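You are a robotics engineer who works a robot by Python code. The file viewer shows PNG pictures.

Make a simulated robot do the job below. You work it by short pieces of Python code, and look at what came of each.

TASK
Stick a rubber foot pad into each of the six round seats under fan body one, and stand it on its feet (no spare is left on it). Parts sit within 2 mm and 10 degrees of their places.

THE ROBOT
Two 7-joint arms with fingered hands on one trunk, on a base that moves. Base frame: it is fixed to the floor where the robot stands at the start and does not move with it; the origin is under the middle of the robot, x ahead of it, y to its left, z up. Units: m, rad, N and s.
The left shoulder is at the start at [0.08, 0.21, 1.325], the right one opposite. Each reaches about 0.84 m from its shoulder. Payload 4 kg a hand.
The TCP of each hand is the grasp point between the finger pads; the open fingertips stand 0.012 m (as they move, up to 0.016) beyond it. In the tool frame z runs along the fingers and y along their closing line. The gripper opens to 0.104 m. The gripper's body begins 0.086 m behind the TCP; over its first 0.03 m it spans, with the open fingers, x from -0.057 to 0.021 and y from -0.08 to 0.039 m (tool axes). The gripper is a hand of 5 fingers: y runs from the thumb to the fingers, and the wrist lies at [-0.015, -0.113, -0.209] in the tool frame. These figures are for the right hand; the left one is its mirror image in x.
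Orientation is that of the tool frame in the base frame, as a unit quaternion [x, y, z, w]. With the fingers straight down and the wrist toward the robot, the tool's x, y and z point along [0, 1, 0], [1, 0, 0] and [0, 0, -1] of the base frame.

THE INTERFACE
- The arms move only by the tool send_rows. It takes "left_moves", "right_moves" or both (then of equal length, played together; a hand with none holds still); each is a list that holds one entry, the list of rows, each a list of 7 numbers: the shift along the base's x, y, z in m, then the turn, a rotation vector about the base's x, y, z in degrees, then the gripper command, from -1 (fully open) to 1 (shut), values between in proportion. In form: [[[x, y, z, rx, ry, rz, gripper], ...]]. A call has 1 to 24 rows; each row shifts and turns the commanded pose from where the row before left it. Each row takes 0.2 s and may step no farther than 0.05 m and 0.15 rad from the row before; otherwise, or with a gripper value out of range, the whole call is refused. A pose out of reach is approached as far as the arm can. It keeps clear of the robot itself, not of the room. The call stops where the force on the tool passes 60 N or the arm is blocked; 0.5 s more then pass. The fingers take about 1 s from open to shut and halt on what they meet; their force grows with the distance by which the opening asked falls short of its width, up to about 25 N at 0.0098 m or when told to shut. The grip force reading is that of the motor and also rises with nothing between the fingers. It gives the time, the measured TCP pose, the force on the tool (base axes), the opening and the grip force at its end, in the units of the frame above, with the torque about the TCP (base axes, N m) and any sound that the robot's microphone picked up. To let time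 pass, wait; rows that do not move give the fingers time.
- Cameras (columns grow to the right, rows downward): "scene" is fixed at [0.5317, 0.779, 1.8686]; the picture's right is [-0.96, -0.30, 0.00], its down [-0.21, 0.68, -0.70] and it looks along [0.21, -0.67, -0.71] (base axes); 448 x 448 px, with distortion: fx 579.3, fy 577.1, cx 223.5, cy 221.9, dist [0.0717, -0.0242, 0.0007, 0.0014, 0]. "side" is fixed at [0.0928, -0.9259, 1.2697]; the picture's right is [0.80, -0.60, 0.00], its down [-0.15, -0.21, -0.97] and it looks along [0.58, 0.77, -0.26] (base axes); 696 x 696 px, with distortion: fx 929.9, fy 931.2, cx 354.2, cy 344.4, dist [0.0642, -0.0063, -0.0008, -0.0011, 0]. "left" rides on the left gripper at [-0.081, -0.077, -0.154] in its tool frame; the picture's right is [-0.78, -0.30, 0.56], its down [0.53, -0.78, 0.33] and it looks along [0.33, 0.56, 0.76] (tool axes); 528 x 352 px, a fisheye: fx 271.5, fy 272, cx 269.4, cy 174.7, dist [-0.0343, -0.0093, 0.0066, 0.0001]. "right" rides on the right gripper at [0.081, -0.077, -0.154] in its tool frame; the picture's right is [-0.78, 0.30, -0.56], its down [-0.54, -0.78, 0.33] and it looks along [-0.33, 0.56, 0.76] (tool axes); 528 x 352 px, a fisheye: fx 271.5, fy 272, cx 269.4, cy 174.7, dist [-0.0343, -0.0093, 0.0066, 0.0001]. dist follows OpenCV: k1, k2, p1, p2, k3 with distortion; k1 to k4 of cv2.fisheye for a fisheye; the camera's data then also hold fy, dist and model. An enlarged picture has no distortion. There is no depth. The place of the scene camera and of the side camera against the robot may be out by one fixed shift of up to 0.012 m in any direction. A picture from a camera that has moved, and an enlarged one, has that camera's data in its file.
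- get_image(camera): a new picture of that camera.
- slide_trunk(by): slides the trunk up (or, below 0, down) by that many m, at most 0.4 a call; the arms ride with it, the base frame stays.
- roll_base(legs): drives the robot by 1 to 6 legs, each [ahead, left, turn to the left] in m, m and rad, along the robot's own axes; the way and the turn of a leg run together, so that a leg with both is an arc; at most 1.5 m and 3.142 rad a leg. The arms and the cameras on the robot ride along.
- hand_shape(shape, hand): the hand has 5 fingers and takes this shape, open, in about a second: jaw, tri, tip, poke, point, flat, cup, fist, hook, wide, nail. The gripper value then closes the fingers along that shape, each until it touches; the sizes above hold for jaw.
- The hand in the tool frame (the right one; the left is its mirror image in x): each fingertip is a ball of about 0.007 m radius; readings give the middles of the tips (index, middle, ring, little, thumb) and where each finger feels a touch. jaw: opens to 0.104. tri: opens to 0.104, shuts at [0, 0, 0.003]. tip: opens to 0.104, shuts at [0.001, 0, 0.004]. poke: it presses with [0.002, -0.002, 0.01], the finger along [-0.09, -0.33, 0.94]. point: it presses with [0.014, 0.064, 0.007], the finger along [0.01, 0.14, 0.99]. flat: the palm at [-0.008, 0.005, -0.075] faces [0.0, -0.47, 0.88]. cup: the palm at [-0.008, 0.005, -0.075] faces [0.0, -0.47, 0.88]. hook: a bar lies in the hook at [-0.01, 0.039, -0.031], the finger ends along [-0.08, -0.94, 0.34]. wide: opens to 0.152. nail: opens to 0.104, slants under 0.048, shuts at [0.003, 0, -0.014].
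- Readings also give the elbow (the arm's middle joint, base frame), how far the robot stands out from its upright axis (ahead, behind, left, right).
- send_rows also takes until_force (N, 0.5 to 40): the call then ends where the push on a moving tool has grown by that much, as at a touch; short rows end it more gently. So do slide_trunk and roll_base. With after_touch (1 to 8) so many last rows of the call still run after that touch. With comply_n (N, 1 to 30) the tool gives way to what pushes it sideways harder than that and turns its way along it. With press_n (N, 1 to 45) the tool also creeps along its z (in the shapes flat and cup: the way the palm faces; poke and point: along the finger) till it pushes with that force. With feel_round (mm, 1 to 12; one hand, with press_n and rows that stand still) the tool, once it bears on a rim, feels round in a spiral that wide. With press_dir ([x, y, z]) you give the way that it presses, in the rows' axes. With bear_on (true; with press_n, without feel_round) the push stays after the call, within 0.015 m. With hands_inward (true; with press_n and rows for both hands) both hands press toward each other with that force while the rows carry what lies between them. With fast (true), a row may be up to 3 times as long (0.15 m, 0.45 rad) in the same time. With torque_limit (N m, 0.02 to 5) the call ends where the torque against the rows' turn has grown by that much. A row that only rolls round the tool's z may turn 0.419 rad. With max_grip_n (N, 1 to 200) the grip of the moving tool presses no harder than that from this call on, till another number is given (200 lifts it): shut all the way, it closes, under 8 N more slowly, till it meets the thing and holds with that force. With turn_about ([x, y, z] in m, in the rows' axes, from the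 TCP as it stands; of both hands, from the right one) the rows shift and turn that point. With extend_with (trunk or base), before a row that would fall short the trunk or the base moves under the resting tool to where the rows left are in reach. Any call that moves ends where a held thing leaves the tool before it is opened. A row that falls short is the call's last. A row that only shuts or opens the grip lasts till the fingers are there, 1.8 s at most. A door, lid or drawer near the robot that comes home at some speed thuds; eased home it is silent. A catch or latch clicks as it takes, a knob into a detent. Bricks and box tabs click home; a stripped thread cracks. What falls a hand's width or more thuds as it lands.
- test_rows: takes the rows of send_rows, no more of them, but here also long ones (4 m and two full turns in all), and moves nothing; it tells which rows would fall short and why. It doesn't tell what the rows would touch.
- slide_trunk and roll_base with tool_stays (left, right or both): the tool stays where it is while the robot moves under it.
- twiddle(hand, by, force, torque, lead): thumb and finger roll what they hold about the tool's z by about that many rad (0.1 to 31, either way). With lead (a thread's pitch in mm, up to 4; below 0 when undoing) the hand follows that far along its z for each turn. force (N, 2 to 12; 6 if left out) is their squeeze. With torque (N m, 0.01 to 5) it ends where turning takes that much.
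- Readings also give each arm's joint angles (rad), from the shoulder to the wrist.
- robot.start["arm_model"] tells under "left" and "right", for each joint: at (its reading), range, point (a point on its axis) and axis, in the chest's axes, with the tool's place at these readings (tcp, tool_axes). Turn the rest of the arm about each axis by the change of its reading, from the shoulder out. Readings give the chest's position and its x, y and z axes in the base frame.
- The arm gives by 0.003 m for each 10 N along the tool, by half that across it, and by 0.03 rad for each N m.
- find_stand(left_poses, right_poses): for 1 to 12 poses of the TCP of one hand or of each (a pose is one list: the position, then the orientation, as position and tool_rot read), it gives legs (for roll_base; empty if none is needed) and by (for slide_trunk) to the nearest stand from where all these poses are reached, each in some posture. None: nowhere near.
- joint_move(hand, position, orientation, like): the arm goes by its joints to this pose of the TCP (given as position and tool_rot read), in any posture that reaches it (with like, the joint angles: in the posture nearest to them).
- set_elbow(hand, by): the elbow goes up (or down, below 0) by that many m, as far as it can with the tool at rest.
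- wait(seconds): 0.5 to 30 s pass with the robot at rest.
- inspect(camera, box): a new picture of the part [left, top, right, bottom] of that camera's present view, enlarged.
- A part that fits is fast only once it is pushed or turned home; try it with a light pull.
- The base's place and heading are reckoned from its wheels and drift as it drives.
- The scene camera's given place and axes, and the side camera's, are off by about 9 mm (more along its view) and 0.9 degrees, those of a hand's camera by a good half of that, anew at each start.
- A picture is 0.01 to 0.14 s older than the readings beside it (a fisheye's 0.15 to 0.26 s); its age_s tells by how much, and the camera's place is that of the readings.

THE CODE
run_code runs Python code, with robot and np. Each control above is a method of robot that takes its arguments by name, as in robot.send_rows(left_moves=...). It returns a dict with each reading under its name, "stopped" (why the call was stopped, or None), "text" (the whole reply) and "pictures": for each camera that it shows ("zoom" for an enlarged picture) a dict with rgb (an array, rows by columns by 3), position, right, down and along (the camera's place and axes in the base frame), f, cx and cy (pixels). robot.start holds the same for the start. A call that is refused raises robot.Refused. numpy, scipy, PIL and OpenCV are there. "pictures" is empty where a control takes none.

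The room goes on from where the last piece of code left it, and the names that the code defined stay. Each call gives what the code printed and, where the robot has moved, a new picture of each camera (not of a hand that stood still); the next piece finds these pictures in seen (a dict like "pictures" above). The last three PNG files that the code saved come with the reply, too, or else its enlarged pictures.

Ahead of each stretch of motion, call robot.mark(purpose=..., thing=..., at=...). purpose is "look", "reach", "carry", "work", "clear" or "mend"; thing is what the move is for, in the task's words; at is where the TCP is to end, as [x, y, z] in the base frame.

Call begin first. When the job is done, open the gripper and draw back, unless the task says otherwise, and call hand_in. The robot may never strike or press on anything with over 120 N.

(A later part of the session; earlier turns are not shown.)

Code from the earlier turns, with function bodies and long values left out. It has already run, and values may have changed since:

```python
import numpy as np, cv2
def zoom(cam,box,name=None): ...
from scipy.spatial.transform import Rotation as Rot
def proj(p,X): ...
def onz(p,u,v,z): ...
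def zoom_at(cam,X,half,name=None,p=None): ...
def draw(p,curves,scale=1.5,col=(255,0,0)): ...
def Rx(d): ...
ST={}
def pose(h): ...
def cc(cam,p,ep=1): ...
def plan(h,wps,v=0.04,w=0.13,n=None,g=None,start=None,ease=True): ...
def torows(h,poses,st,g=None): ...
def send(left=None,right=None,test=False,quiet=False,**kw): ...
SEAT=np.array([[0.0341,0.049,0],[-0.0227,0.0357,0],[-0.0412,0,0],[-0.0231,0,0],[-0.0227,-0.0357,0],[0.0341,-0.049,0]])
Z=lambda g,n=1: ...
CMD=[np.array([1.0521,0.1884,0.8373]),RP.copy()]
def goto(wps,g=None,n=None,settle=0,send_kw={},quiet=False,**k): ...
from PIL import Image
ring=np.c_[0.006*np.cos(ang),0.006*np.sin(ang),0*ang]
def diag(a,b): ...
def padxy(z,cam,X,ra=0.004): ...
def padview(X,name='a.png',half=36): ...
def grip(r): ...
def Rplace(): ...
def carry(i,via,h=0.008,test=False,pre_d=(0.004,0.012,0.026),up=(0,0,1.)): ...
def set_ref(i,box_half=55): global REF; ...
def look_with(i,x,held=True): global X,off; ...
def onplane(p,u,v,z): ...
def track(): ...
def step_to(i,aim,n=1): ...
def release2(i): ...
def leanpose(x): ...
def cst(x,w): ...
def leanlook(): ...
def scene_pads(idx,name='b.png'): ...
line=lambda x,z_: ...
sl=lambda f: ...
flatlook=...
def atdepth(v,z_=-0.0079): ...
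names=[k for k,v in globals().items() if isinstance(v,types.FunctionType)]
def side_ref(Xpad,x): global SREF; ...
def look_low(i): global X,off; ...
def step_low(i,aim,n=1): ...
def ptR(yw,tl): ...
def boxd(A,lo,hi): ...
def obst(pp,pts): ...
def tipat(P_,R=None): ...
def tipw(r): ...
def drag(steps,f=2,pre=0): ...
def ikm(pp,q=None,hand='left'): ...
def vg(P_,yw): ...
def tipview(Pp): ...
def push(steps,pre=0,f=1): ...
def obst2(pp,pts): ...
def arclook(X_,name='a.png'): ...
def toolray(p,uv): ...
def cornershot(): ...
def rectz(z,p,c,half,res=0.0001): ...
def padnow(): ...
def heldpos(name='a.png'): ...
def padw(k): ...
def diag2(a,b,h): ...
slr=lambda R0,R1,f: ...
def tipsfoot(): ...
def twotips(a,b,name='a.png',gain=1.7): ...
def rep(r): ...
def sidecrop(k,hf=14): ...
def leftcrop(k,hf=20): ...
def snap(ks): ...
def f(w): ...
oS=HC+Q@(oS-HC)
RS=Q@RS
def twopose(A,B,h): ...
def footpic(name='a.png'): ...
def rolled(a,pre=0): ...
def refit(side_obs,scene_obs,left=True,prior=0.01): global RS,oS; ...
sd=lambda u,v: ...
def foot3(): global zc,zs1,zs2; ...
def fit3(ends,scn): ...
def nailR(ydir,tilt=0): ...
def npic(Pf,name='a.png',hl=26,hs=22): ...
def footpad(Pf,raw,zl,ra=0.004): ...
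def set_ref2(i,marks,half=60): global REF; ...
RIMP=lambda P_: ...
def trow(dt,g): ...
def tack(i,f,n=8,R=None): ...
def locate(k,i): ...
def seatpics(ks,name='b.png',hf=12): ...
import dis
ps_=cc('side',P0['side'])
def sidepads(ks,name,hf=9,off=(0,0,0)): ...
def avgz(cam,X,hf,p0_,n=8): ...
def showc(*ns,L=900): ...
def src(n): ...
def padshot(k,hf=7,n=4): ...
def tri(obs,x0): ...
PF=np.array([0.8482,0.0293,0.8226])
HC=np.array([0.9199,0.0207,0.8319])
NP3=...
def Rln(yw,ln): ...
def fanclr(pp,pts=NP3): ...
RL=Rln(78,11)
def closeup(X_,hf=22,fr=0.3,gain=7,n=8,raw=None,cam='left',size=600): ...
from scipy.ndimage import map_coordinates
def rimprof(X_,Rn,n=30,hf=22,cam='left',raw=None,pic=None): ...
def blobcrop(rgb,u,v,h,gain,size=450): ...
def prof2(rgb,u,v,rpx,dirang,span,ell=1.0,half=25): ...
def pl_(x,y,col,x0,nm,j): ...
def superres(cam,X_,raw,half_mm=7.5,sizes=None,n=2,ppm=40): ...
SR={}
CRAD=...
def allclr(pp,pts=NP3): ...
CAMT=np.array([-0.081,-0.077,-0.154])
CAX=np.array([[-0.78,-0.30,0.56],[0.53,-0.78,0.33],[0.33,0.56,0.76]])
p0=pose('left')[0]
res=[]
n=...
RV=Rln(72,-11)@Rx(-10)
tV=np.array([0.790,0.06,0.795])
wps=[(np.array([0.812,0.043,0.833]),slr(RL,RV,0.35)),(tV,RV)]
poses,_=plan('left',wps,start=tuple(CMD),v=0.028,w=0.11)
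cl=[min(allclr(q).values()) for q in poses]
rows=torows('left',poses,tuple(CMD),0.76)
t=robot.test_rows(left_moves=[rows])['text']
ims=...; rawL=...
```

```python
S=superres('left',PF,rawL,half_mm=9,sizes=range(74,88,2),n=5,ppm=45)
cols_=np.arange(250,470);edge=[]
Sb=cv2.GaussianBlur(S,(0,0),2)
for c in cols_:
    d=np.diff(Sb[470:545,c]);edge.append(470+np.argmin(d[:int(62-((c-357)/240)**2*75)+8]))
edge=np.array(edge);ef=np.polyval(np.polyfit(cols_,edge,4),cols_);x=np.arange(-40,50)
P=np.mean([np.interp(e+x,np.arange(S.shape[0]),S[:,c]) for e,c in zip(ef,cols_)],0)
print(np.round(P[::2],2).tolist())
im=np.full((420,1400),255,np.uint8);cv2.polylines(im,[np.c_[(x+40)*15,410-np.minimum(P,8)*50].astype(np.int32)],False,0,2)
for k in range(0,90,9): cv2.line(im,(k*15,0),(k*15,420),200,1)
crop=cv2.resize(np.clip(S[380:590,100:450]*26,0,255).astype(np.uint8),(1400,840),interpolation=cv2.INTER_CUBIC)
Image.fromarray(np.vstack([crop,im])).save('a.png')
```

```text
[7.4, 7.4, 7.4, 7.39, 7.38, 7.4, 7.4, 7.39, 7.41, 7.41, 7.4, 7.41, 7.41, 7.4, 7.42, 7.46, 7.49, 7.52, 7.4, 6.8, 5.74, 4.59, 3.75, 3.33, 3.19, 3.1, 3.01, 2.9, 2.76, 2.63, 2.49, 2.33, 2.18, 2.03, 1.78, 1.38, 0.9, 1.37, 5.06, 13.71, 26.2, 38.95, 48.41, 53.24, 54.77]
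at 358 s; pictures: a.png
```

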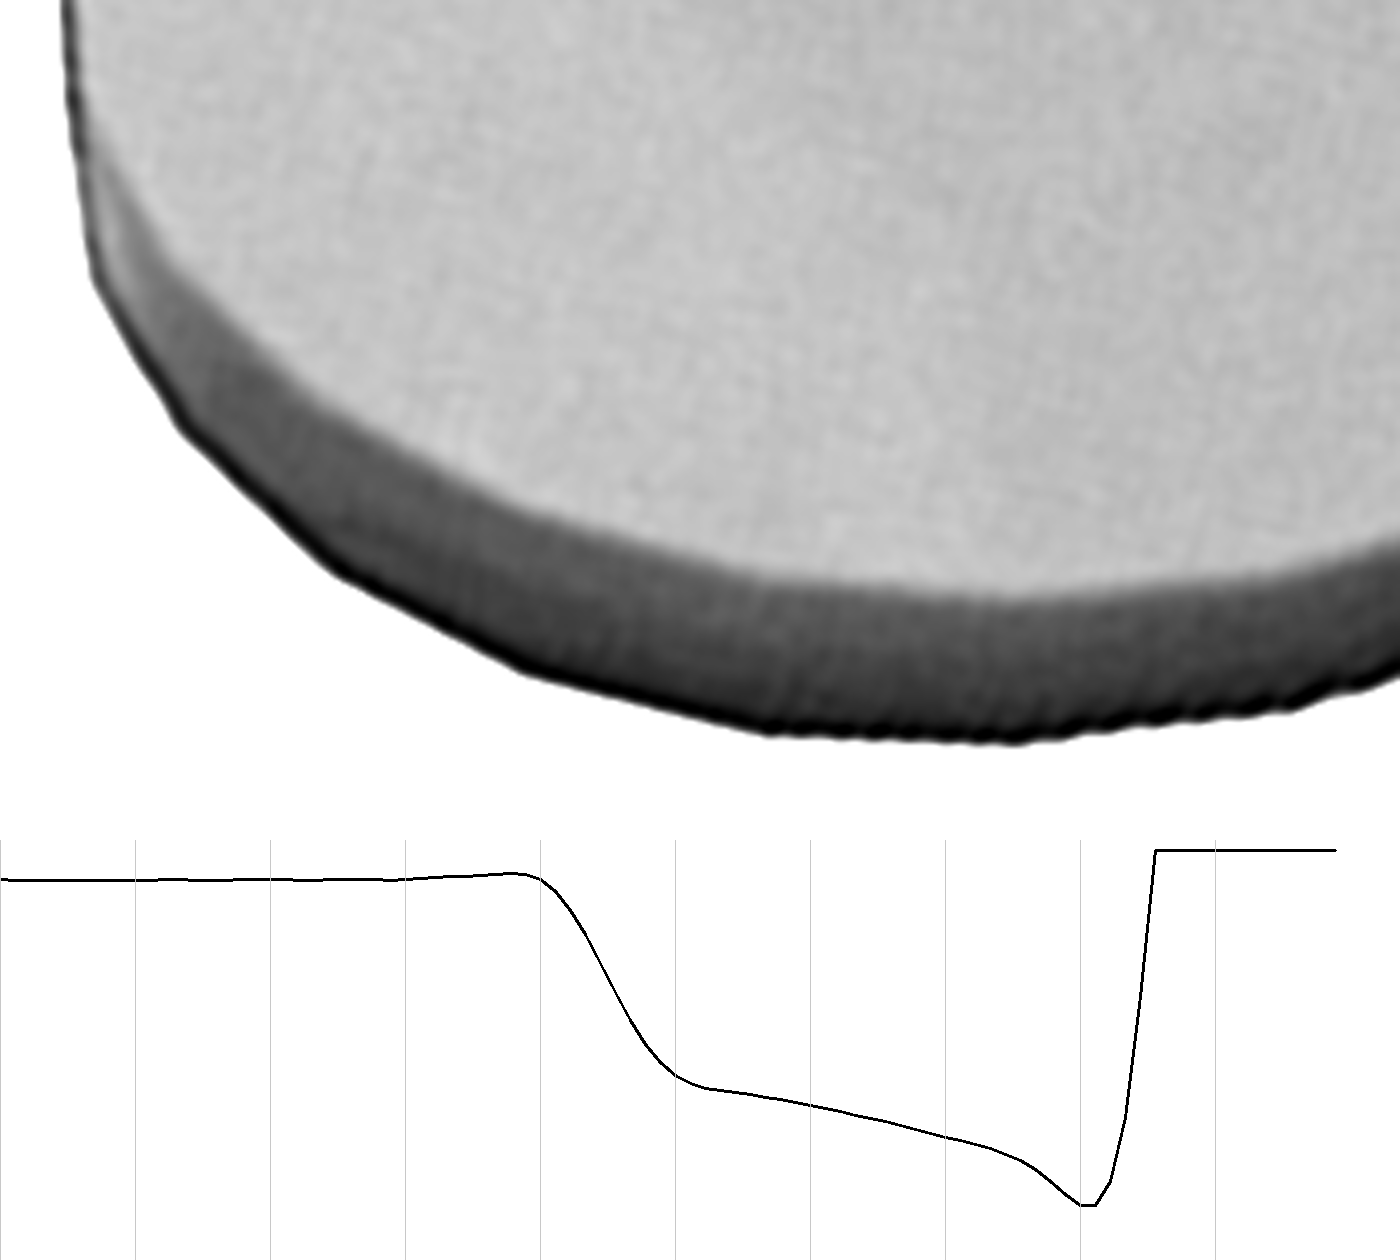

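```python
def toast(dl,mu,Isc,zeta,H=0.041,T=0.5,dt=2e-5):
    dl,mu,Isc,zeta=[np.array(a,float) for a in np.broadcast_arrays(dl,mu,Isc,zeta)];a,b=0.0054,0.00075
    I=(a*a/4+b*b/3)*Isc;x=dl.copy();z=np.full_like(x,b);th=np.zeros_like(x);vx,vz,w=[np.zeros_like(x) for _ in range(3)]
    wn=2500.;k=wn**2;c=2*zeta*wn;land=np.full_like(x,np.nan)
    for it in range(int(T/dt)):
        cs,sn=np.cos(th),np.sin(th);fx=np.zeros_like(x);fz=np.full_like(x,-9.81);tq=np.zeros_like(x)
        def con(rx,rz,nx,nz,pen):
            nonlocal fx,fz,tq
            px=vx-w*rz;pz=vz+w*rx;vn=px*nx+pz*nz;vt=-px*nz+pz*nx;me=1/(1+(rx*nz-rz*nx)**2/I);mt=1/(1+(rx*nx+rz*nz)**2/I)
            N=np.where(pen>0,np.maximum(0,me*(k*pen-c*vn)),0);Ft=np.clip(-mt*vt/(4*dt),-mu*N,mu*N)
            Fx=N*nx-Ft*nz;Fz=N*nz+Ft*nx;fx=fx+Fx;fz=fz+Fz;tq=tq+rx*Fz-rz*Fx
        for sx in(-a,a):
            for sz in(-b,b):
                rx=cs*sx-sn*sz;rz=sn*sx+cs*sz;X,Zz=x+rx,z+rz;pen=-H-Zz;con(rx,rz,0.,1.,pen);land=np.where(np.isnan(land)&(pen>0),-np.degrees(th),land)
                ins=(X<0)&(Zz<0);top=-Zz<-X;con(rx,rz,np.where(top,0.,1.),np.where(top,1.,0.),np.where(ins,np.minimum(-X,-Zz),-1))
        lx=cs*(-x)+sn*(-z);lz=-sn*(-x)+cs*(-z);ins=(abs(lx)<a)&(abs(lz)<b);pz_=b-abs(lz);px_=a-abs(lx);f=pz_<px_
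        nlx=np.where(f,0,-np.sign(lx));nlz=np.where(f,-np.sign(lz),0)
        con(-x,-z,cs*nlx-sn*nlz,sn*nlx+cs*nlz,np.where(ins,np.minimum(pz_,px_),-1))
        vx+=fx*dt;vz+=fz*dt;w+=tq/I*dt;x+=vx*dt;z+=vz*dt;th+=w*dt
    return land,-np.degrees(th),x*1e3
dls=np.array([0.3,0.8,1.5,2.5,3.5,4.5,5.0])*1e-3
par=[(m,i,zt_) for m in(0.4,0.9) for i in(1,3,10) for zt_ in(1.0,0.4)]
P_=np.array(par);L_,F_,X_=toast(dls[None],P_[:,0:1],P_[:,1:2],P_[:,2:3],T=0.45,dt=3e-5)
print('overhang mm',dls*1e3)
for p,l,f,x in zip(par,L_,F_,X_): print(p,' '.join(f'{a:4.0f}>{b:4.0f}@{c:3.0f}' for a,b,c in zip(l,f,x)))
```

```text
overhang mm [0.3 0.8 1.5 2.5 3.5 4.5 5. ]
(0.4, 1, 1.0)  138> 180@  7  132> 180@  9  132> 180@  9  138> 180@  8  149> 180@  7  164> 180@  6  162> 180@  6
(0.4, 1, 0.4)  126> 180@ 23  115> 360@ 31  112> 360@ 28  122> 180@ 27  141> 180@ 10  163> 180@  7  162> 180@  6
(0.4, 3, 1.0)  137> 180@ 11  150> 180@  8  152> 180@  8  153> 180@  8  155> 180@  8  155> 180@  7  149> 180@  7
(0.4, 3, 0.4)  137> 360@ 25  148> 180@ 13  146> 180@ 15  147> 180@ 14  152> 180@ 12  155> 180@ 10  149> 180@ 11
(0.4, 10, 1.0)   99> 180@ 14  112> 180@ 12  125> 180@ 10  135> 180@  8  137> 180@  8  134> 180@  8  127> 180@  9
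(0.4, 10, 0.4)   99> 180@ 15  112> 180@ 14  125> 360@ 23  135> 360@ 20  137> 360@ 19  134> 360@ 20  126> 360@ 22
(0.9, 1, 1.0)  125> 180@ 13  124> 180@ 13  125> 180@ 13  133> 180@ 11  152> 180@  9  191> 180@  9  209> 180@  8
(0.9, 1, 0.4)  103> 180@ 14   95> 180@ 15   95> 180@ 15  111> 360@ 29  141> 180@ 12  196> 180@ 10  222> 180@  7
(0.9, 3, 1.0)  139> 180@  9  146> 180@  9  150> 180@  9  153> 180@  9  156> 180@  9  161> 180@  8  162> 180@  8
(0.9, 3, 0.4)  134> 360@ 22  136> 360@ 23  137> 360@ 24  140> 180@ 12  148> 180@ 12  158> 180@ 11  162> 180@ 10
(0.9, 10, 1.0)  118> 180@  9  133> 180@  8  143> 180@  8  151> 182@  9  153> 180@  8  151> 180@  8  148> 180@  8
(0.9, 10, 0.4)  118> 248@ 15  132> 360@ 21  142> 360@ 20  149> 360@ 20  151> 360@ 20  151> 360@ 19  147> 360@ 19
at 358 s; pictures: none, as the robot has not moved
```

```python
zv=zoom('left',[255,115,365,225]);pv=cc('left',zv);av=np.mean([zoom('left',[255,115,365,225])['rgb'].astype(np.float32) for _ in range(6)],0)
Xp,sc_=padxy(zv,'left',PF,0.006);print('pad',Xp,sc_);dsh=Xp-PF
q=dict(pv);q['rgb']=np.clip(av*3.0,0,255).astype(np.uint8)
E=np.array([[0.8597,0.0683],[0.8389,0.0372],[0.8479,-0.0069]]);L_=[np.r_[E[k]+(E[k+1]-E[k])*f,z_]+dsh for k in(0,1) for f in np.linspace(0,1,12) for z_ in(0.8218,0.781)]
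a=draw(q,[np.array(L_),PF+dsh+ring[::4]*0.87],scale=1.8)
zs_=zoom('scene',[160,265,210,315]);q=dict(cc('scene',zs_));q['rgb']=np.clip(np.mean([zoom('scene',[160,265,210,315])['rgb'].astype(np.float32) for _ in range(6)],0)*1.5,0,255).astype(np.uint8)
b=draw(q,[np.array(L_)-dsh],scale=a.shape[0]/448);n=min(a.shape[0],b.shape[0]);Image.fromarray(np.hstack([a[:n],b[:n]])).save('a.png')
```

```text
pad [0.8417 0.0228 0.8226] nan
at 358 s; pictures: a.png
```

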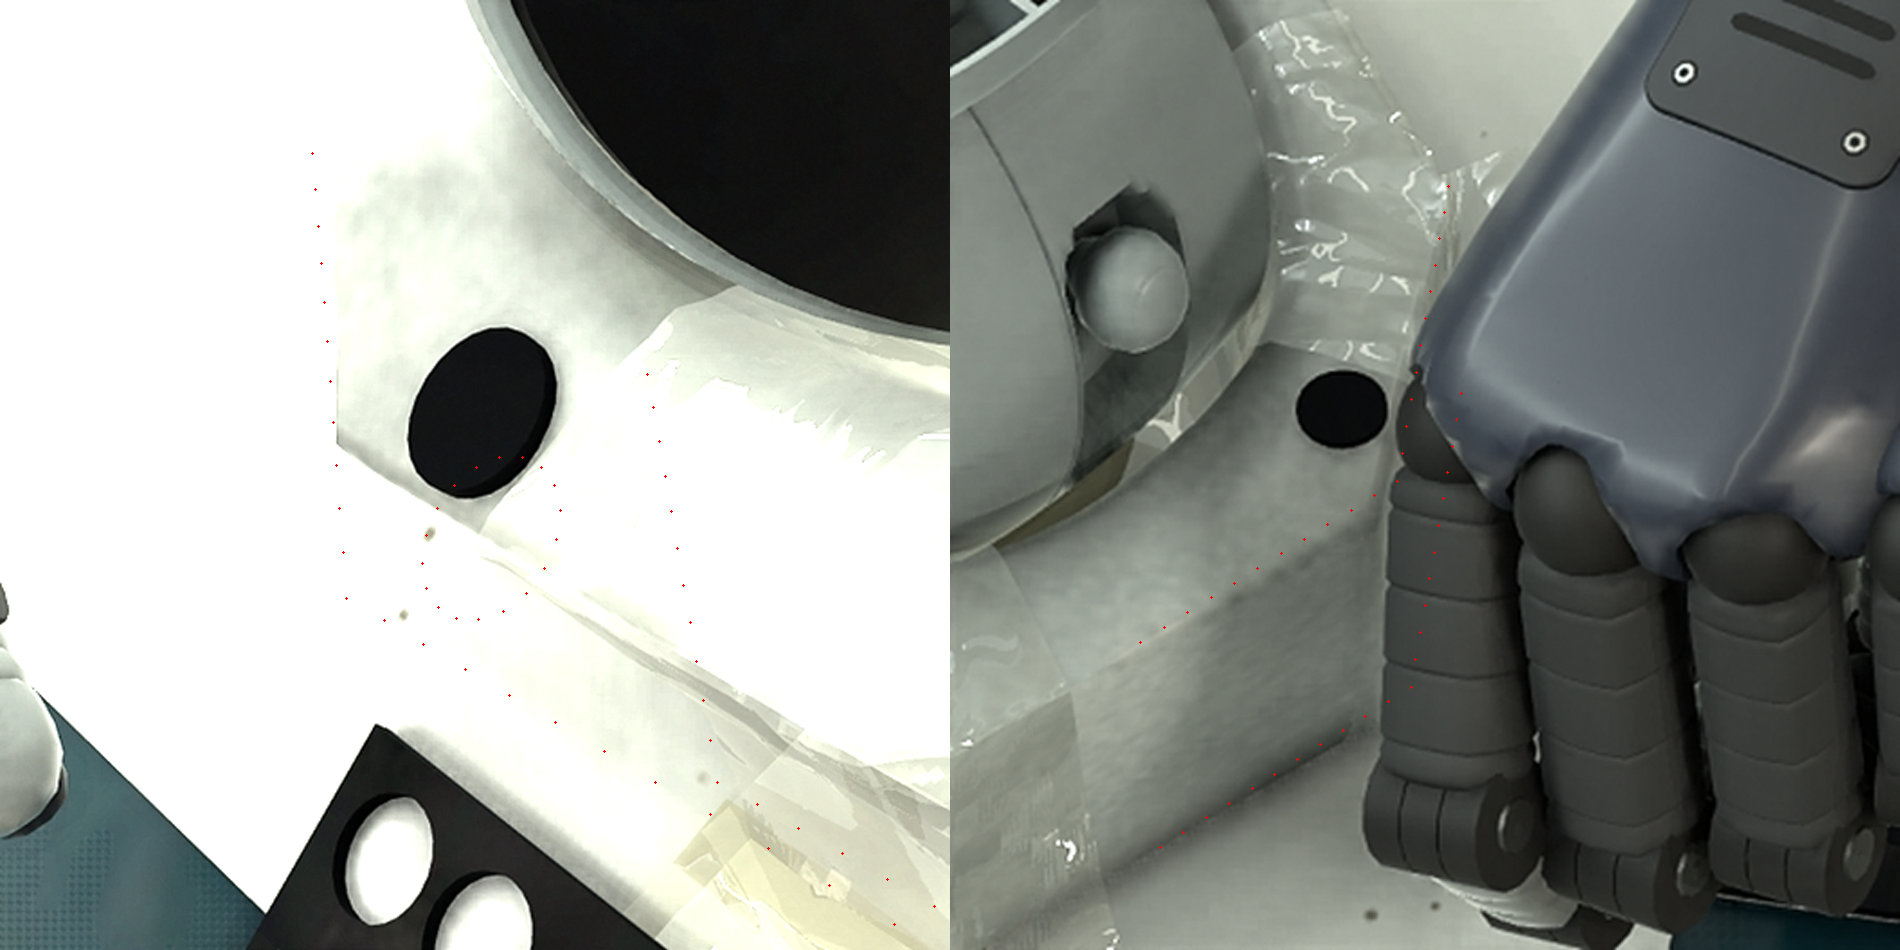

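```python
f_=lambda u,v,z_:onz(pv,(u+.5)/1.8-.5,(v+.5)/1.8-.5,z_)
Pt=f_(477,409,0.8233);print('pad top',Pt)
for nm,u,v,z_ in[('corner',337,443,.8222),('edge',480,530,.8222),('edge',700,690,.8222),('edge2',337,220,.8222),('sheet corner',378,725,.7825),('sheet edge',660,948,.7825)]:
    print(nm,np.round((f_(u,v,z_)-Pt+PF)[:2],4))
print(np.round(np.degrees(Rot.from_matrix(pose('left')[1]@RV.T).as_rotvec()),1),np.round((pose('left')[0]-CMD[0])*1e3,1))
RL=Rln(78,10);PKL=np.array([0.001,0.0002,-0.0079]);tL=PF-RL@PKL;print(tL,allclr((tL,RL)))
wps=[(np.array([0.805,0.047,0.824]),slr(RV,RL,0.55)),(tL+[-0.014,0,0.016],RL),(tL+[-0.002,0,0.007],RL)]
poses,_=plan('left',wps,start=tuple(CMD),v=0.022,w=0.1)
for q in poses: print(np.round(q[0],3),allclr(q))
```

```text
pad top [0.8471 0.0296 0.8233]
corner [0.8403 0.0396]
edge [0.8427 0.0239]
edge [0.8445 0.0034]
edge2 [0.8517 0.0538]
sheet corner [0.8168 0.0607]
sheet edge [0.822  0.0241]
[ 0.2  0.  -0.1] [-3.8 -1.5 -0. ]
[0.8505 0.0286 0.815 ] {'foot': 7, 'head': 5, 'knob': 8, 'cradle': -1, 'bench': 39}
[0.791 0.058 0.804] {'foot': 42, 'head': 62, 'knob': 58, 'cradle': 39, 'bench': 25}
[0.798 0.052 0.817] {'foot': 41, 'head': 58, 'knob': 56, 'cradle': 33, 'bench': 39}
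[0.807 0.045 0.825] {'foot': 39, 'head': 49, 'knob': 45, 'cradle': 28, 'bench': 48}
[0.823 0.033 0.83 ] {'foot': 29, 'head': 32, 'knob': 28, 'cradle': 17, 'bench': 53}
[0.842 0.029 0.829] {'foot': 16, 'head': 14, 'knob': 10, 'cradle': 11, 'bench': 52}
[0.848 0.029 0.822] {'foot': 9, 'head': 7, 'knob': 5, 'cradle': 5, 'bench': 46}
at 358 s; pictures: none, as the robot has not moved
```

```python
CMD[0]=CMD[0]-np.array([0.003,0.001,0.0005])
wps=[(np.array([0.805,0.047,0.824]),slr(RV,RL,0.55)),(tL+[-0.014,0,0.016],RL),(tL+[-0.003,0,0.007],RL)]
robot.mark(purpose='mend',thing='dropped rubber foot pad (turn it glue side down)',at=[float(a) for a in tL])
poses,_=plan('left',wps,start=tuple(CMD),v=0.022,w=0.1)
r=send(left=torows('left',poses,tuple(CMD),0.76)+Z(0.76,3),quiet=True);CMD[0],CMD[1]=poses[-1];grip(r)
print(np.round((pose('left')[0]-CMD[0])*1e3,1),np.round(np.degrees(Rot.from_matrix(pose('left')[1]@RL.T).as_rotvec()),1))
v=flatlook(PF);print('expected',np.round(RL.T@(PF-pose('left')[0])*1e3,1))
def sideview(X_,hf=30,name='b.png',gain=1.8):
    z=zoom_at('side',X_,hf,None,ps_);zz=zoom('scene',[150,240,220,310])
    Image.fromarray(np.hstack([cv2.resize(np.clip(q['rgb']*gain,0,255).astype(np.uint8),(850,850),interpolation=cv2.INTER_CUBIC) for q in(z,zz)])).save(name)
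sideview(PF+[0,0,0.015])
```

```text
None 0.0135 0.0 None [0.0, -0.2, 0.1] [-0.0029, 0.0137, -0.0133] [-0.0028, -0.0145, -0.0154] [0.8483 0.0284 0.8204]
[ 0.8 -0.2 -1.6] [ 0.1  0.1 -0.1]
score nan [0.8427 0.0238 0.8226] pad in tool [ 5.5 -6.1 -2.1]
expected [-0.1  0.9 -2.2]
at 360 s; pictures: scene, left, side, a.png, b.png
```

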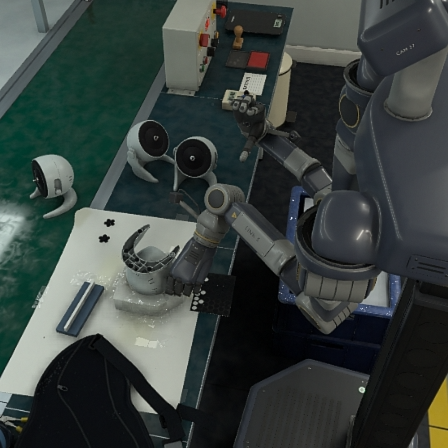

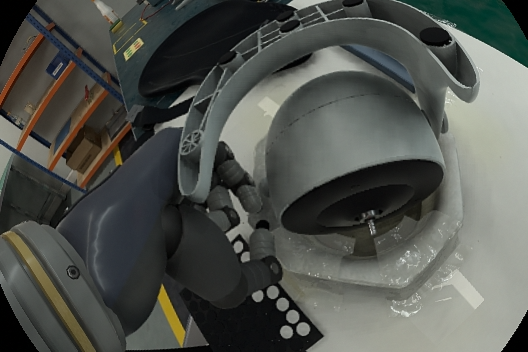

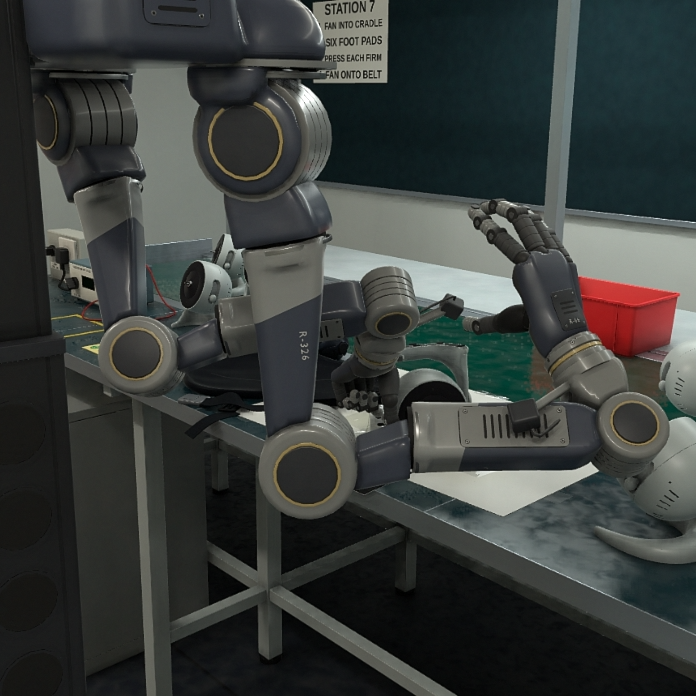

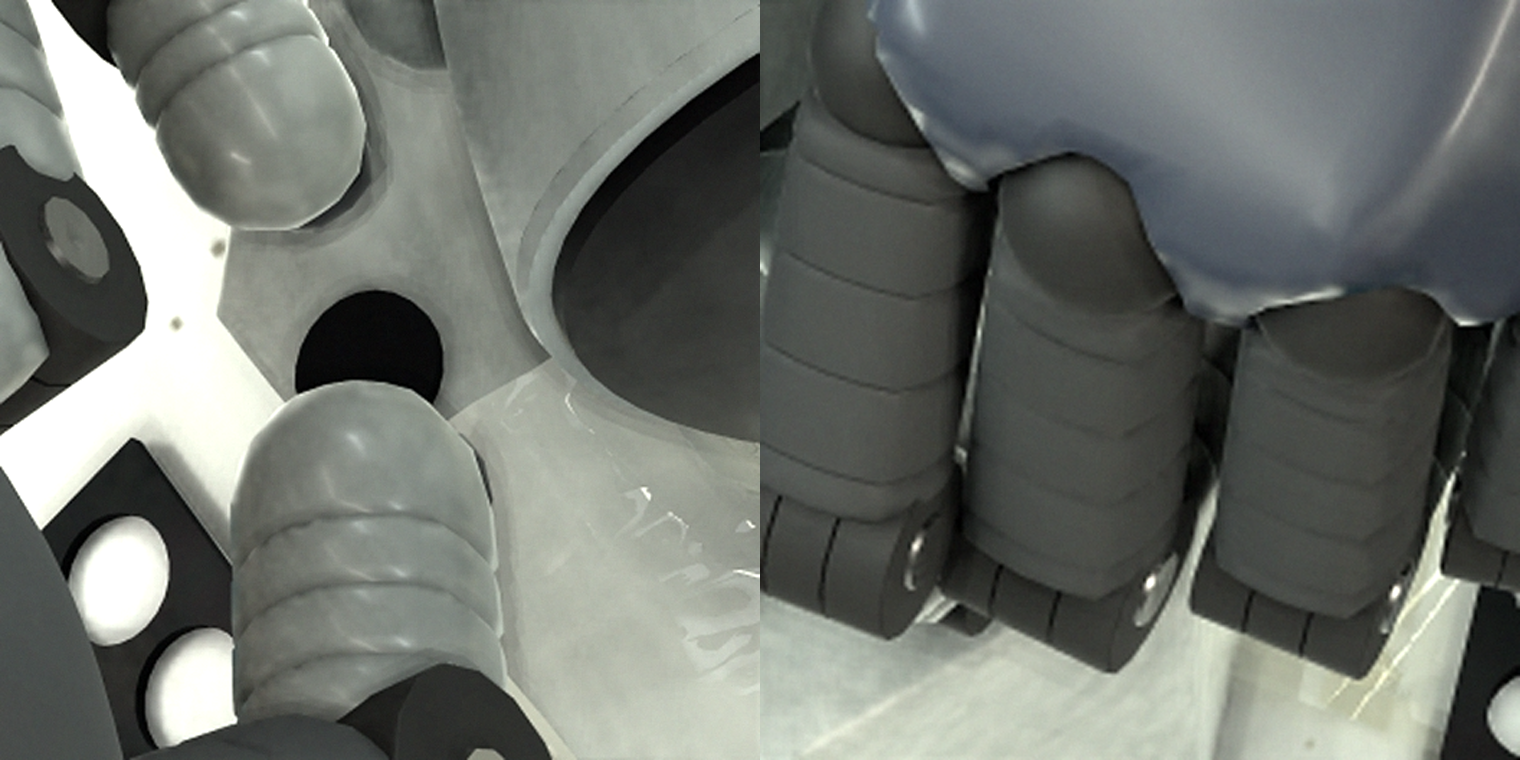

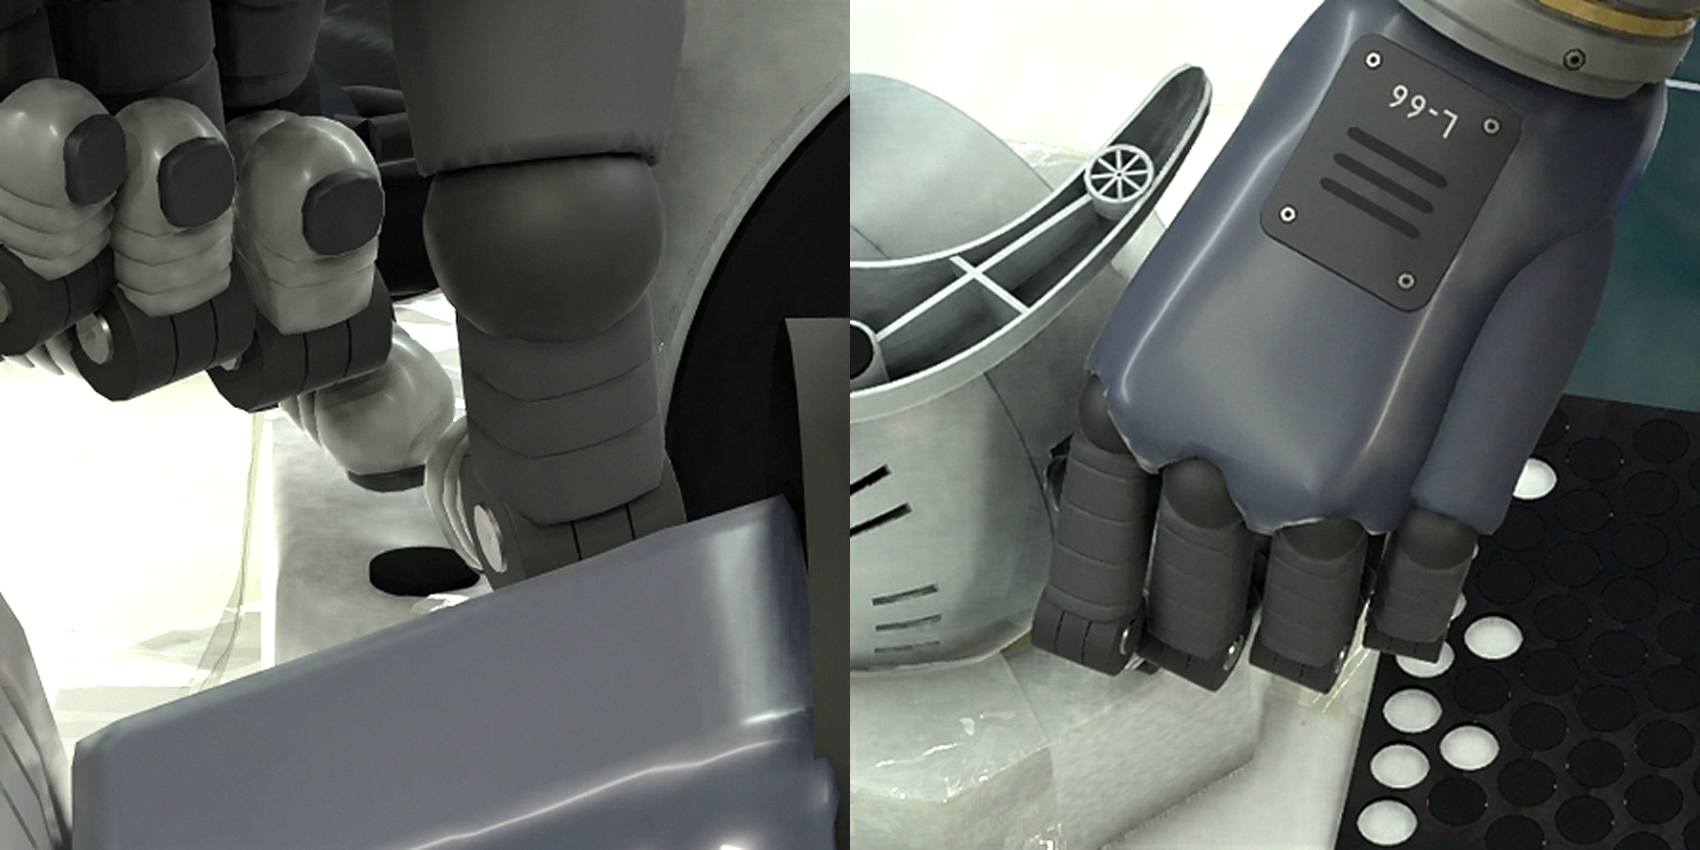

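```python
ang=np.linspace(0,2*np.pi,72,endpoint=False)
# which globals do my helpers read, and are they still of the right kind?
import types
need=set()
for n,f in list(globals().items()):
    if isinstance(f,types.FunctionType) and f.__globals__ is globals():
        def names(c):
            s=set(i.argval for i in dis.get_instructions(c) if i.opname=='LOAD_GLOBAL')
            for k in c.co_consts:
                if isinstance(k,types.CodeType): s|=names(k)
            return s
        for g_ in names(f.__code__):
            if g_ in ('S','P','x','E','L_','F_','X_','P_','par','a','b','q','f_','Pt','th','cols','im','edge','res','pl_','pl','pS','pD','ks','old','g','u','v_','v','s','t','d','e','m','R','zt','pre','rows','cl','gs','L','c','k','n','n_','z','zz','zs','zl','zd','raw','sd','i1','a1','a2','b1','b2','s1','s2','s3','f1','p2','tri','PF','KN','wps','poses','mid','top'): need.add((n,g_))
print(sorted(need))
v=flatlook(PF);print('expected',np.round(RL.T@(PF-pose('left')[0])*1e3,1))
```

```text
[('BA', 'KN'), ('BA', 'tri'), ('add', 'S'), ('circ', 'th'), ('f4', 's3'), ('f5', 'S'), ('fanclr', 'KN'), ('fit3', 'sd'), ('fitfan', 'S'), ('ob', 'S'), ('on_toolx', 'S'), ('pl_', 'im'), ('rays', 'S'), ('rolled', 'n_')]
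score 0.55 [0.8471 0.0296 0.8226] pad in tool [ 2.4  0.5 -1.6]
expected [-0.1  0.9 -2.2]
at 360 s; pictures: a.png
```

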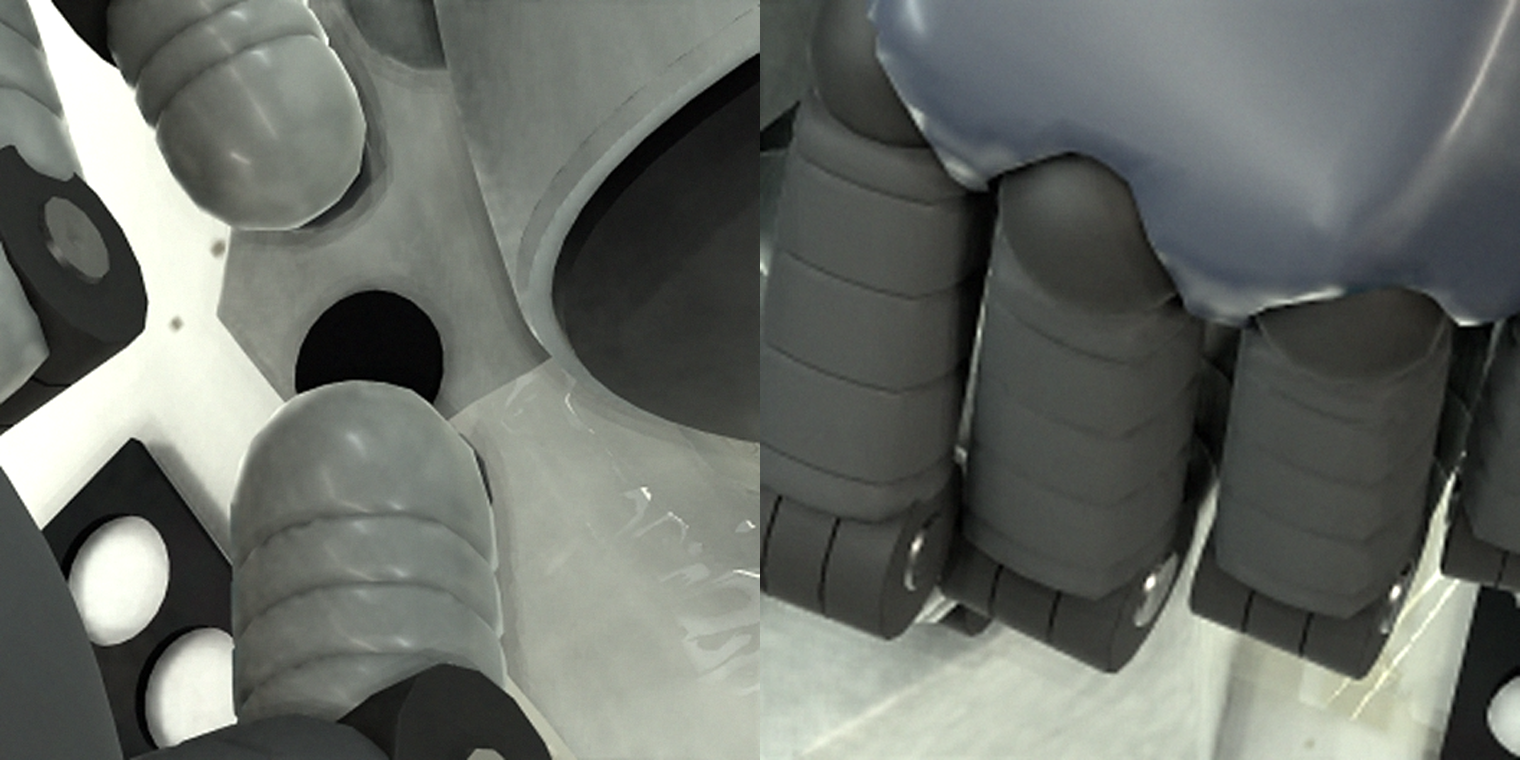

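```python
d=RL@np.array([0.0014,0.0003,0.0040])
r=goto([(CMD[0]+d,RL)],g=0.76,n=2,settle=1,quiet=True)
r=send(left=Z(0.76,6),press_n=2.5,bear_on=True,quiet=True);print(r['stopped'],r['left_mean force'],r.get('left_touch'),r['left_fingertips'][0],r['left_fingertips'][4],pose('left')[0])
v=flatlook(PF);print(np.round(atdepth(v)*1e3,1))
sideview(PF+[0,0,0.008],22)
```

```text
None [-0.44, -0.38, 1.47] [[-0.0022, 0.0133, -0.0069], None, None, None, [0.0014, -0.0103, -0.0076]] [-0.0029, 0.0137, -0.0133] [-0.0013, -0.0134, -0.0152] [0.8477 0.0296 0.8134]
score 0.53 [0.8471 0.0296 0.8226] pad in tool [ 0.4 -0.4 -9.3]
[ 1.2  0.3 -7.9]
at 362 s; pictures: scene, left, side, a.png, b.png
```

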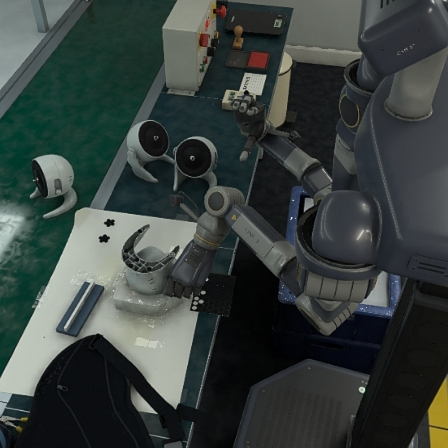

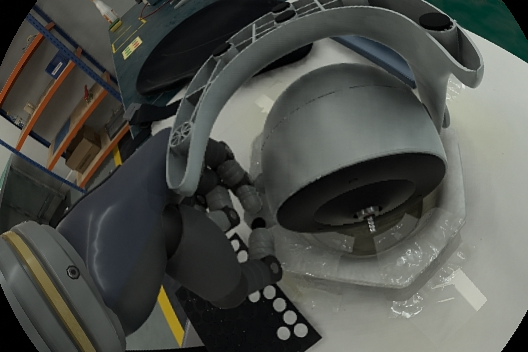

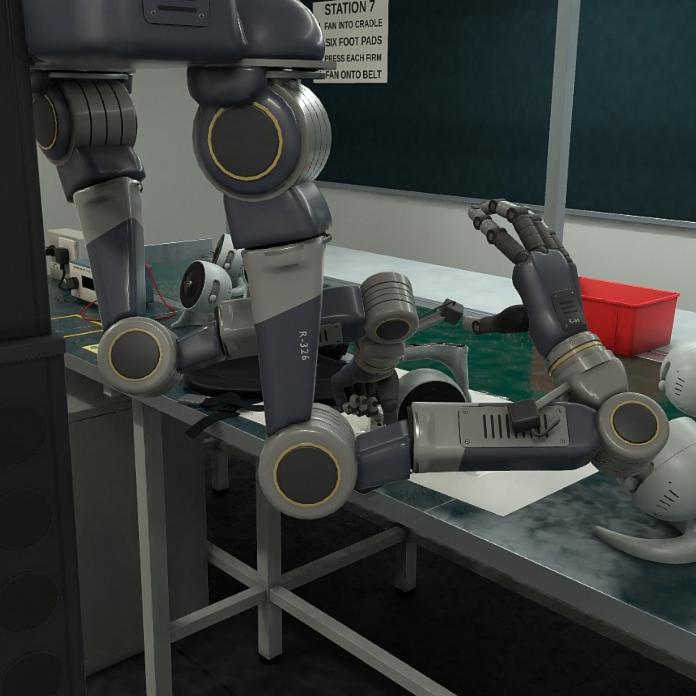

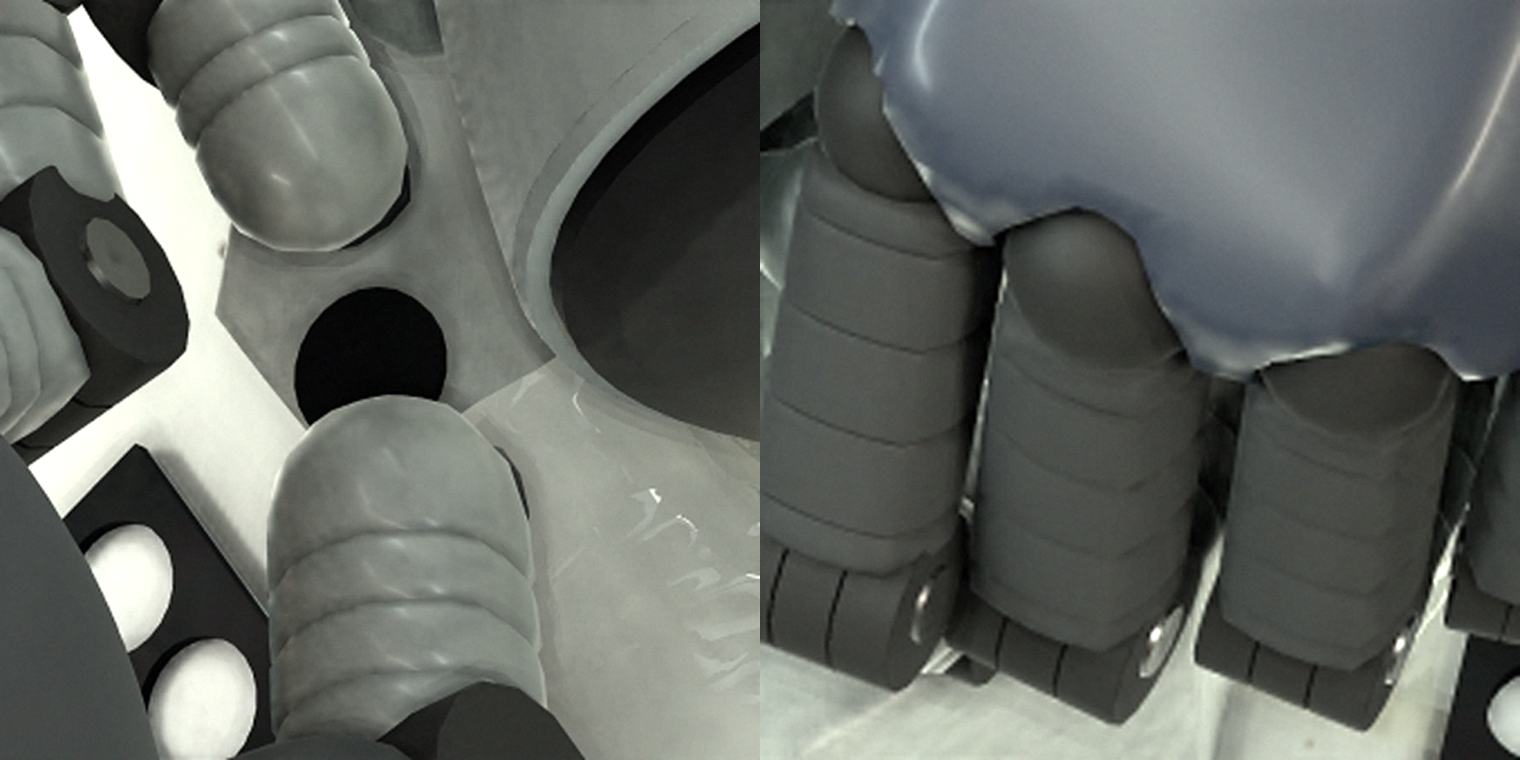

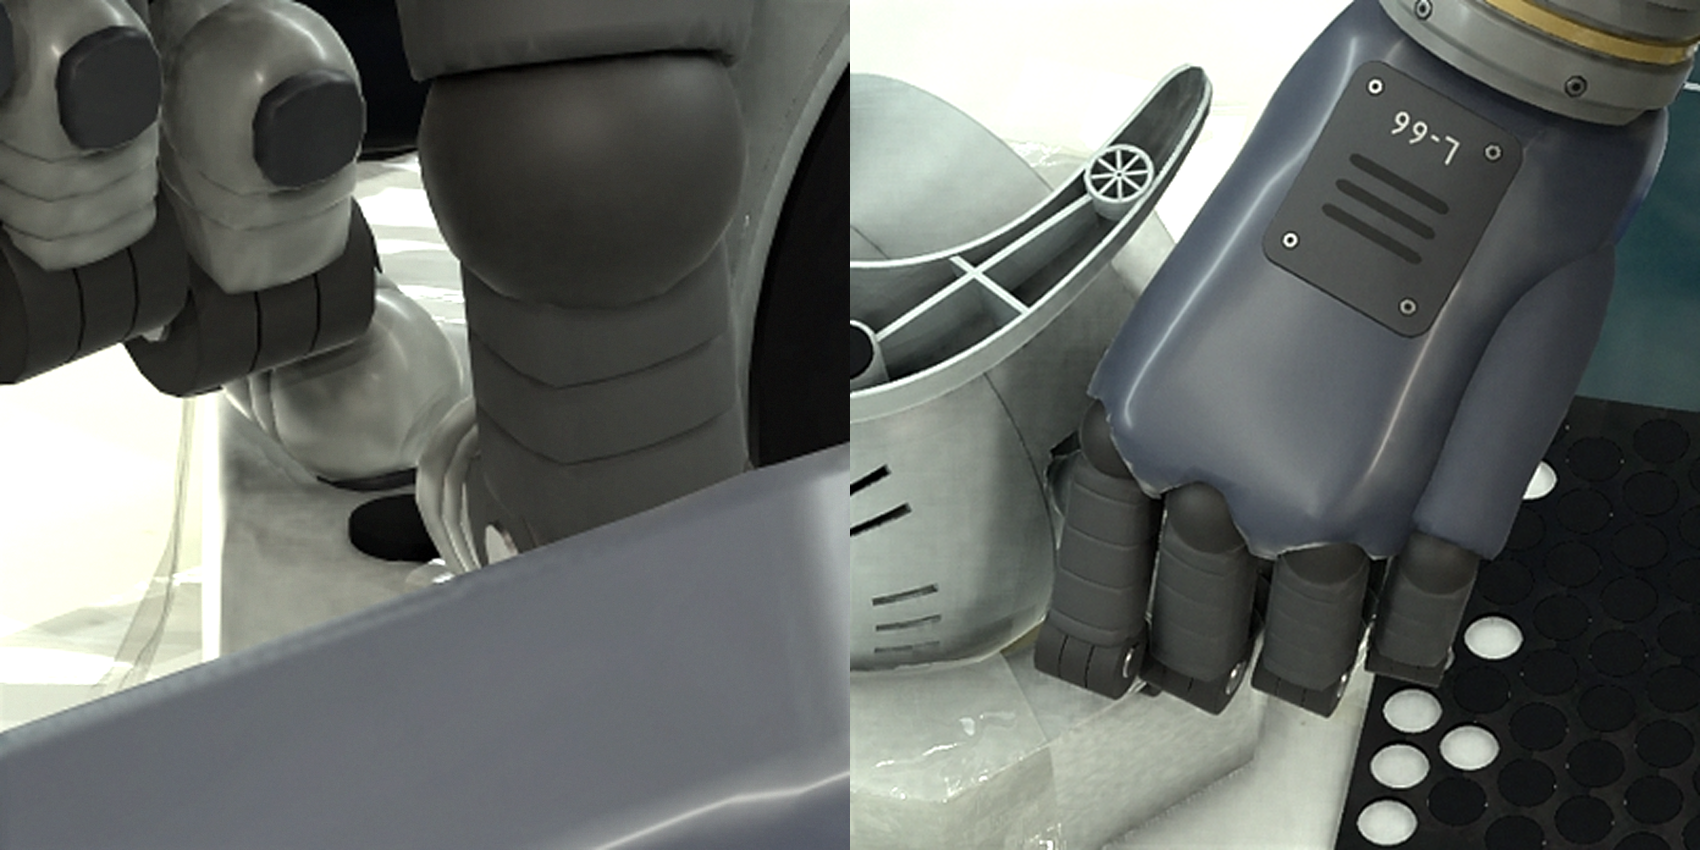

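```python
r=send(left=Z(0.91,3),max_grip_n=5,press_n=2.3,quiet=True);grip(r)
v=flatlook(PF);h1=heldpos('b.png')
```

```text
stopped in row 3 (left hand): the held thing left the tool; the commanded pose is now the measured one 0.0065 5.7 None [0.1, -0.2, 0.5] [-0.0041, 0.008, -0.015] [-0.0041, -0.0094, -0.0169] [0.8474 0.0295 0.8131]
score 0.44 [0.8529 0.0277 0.8226] pad in tool [-5.9 -0.9 -8.4]
held pad score 0.41 tool xy mm [-5.84 -0.72]
at 364 s; pictures: scene, left, side, a.png, b.png
```

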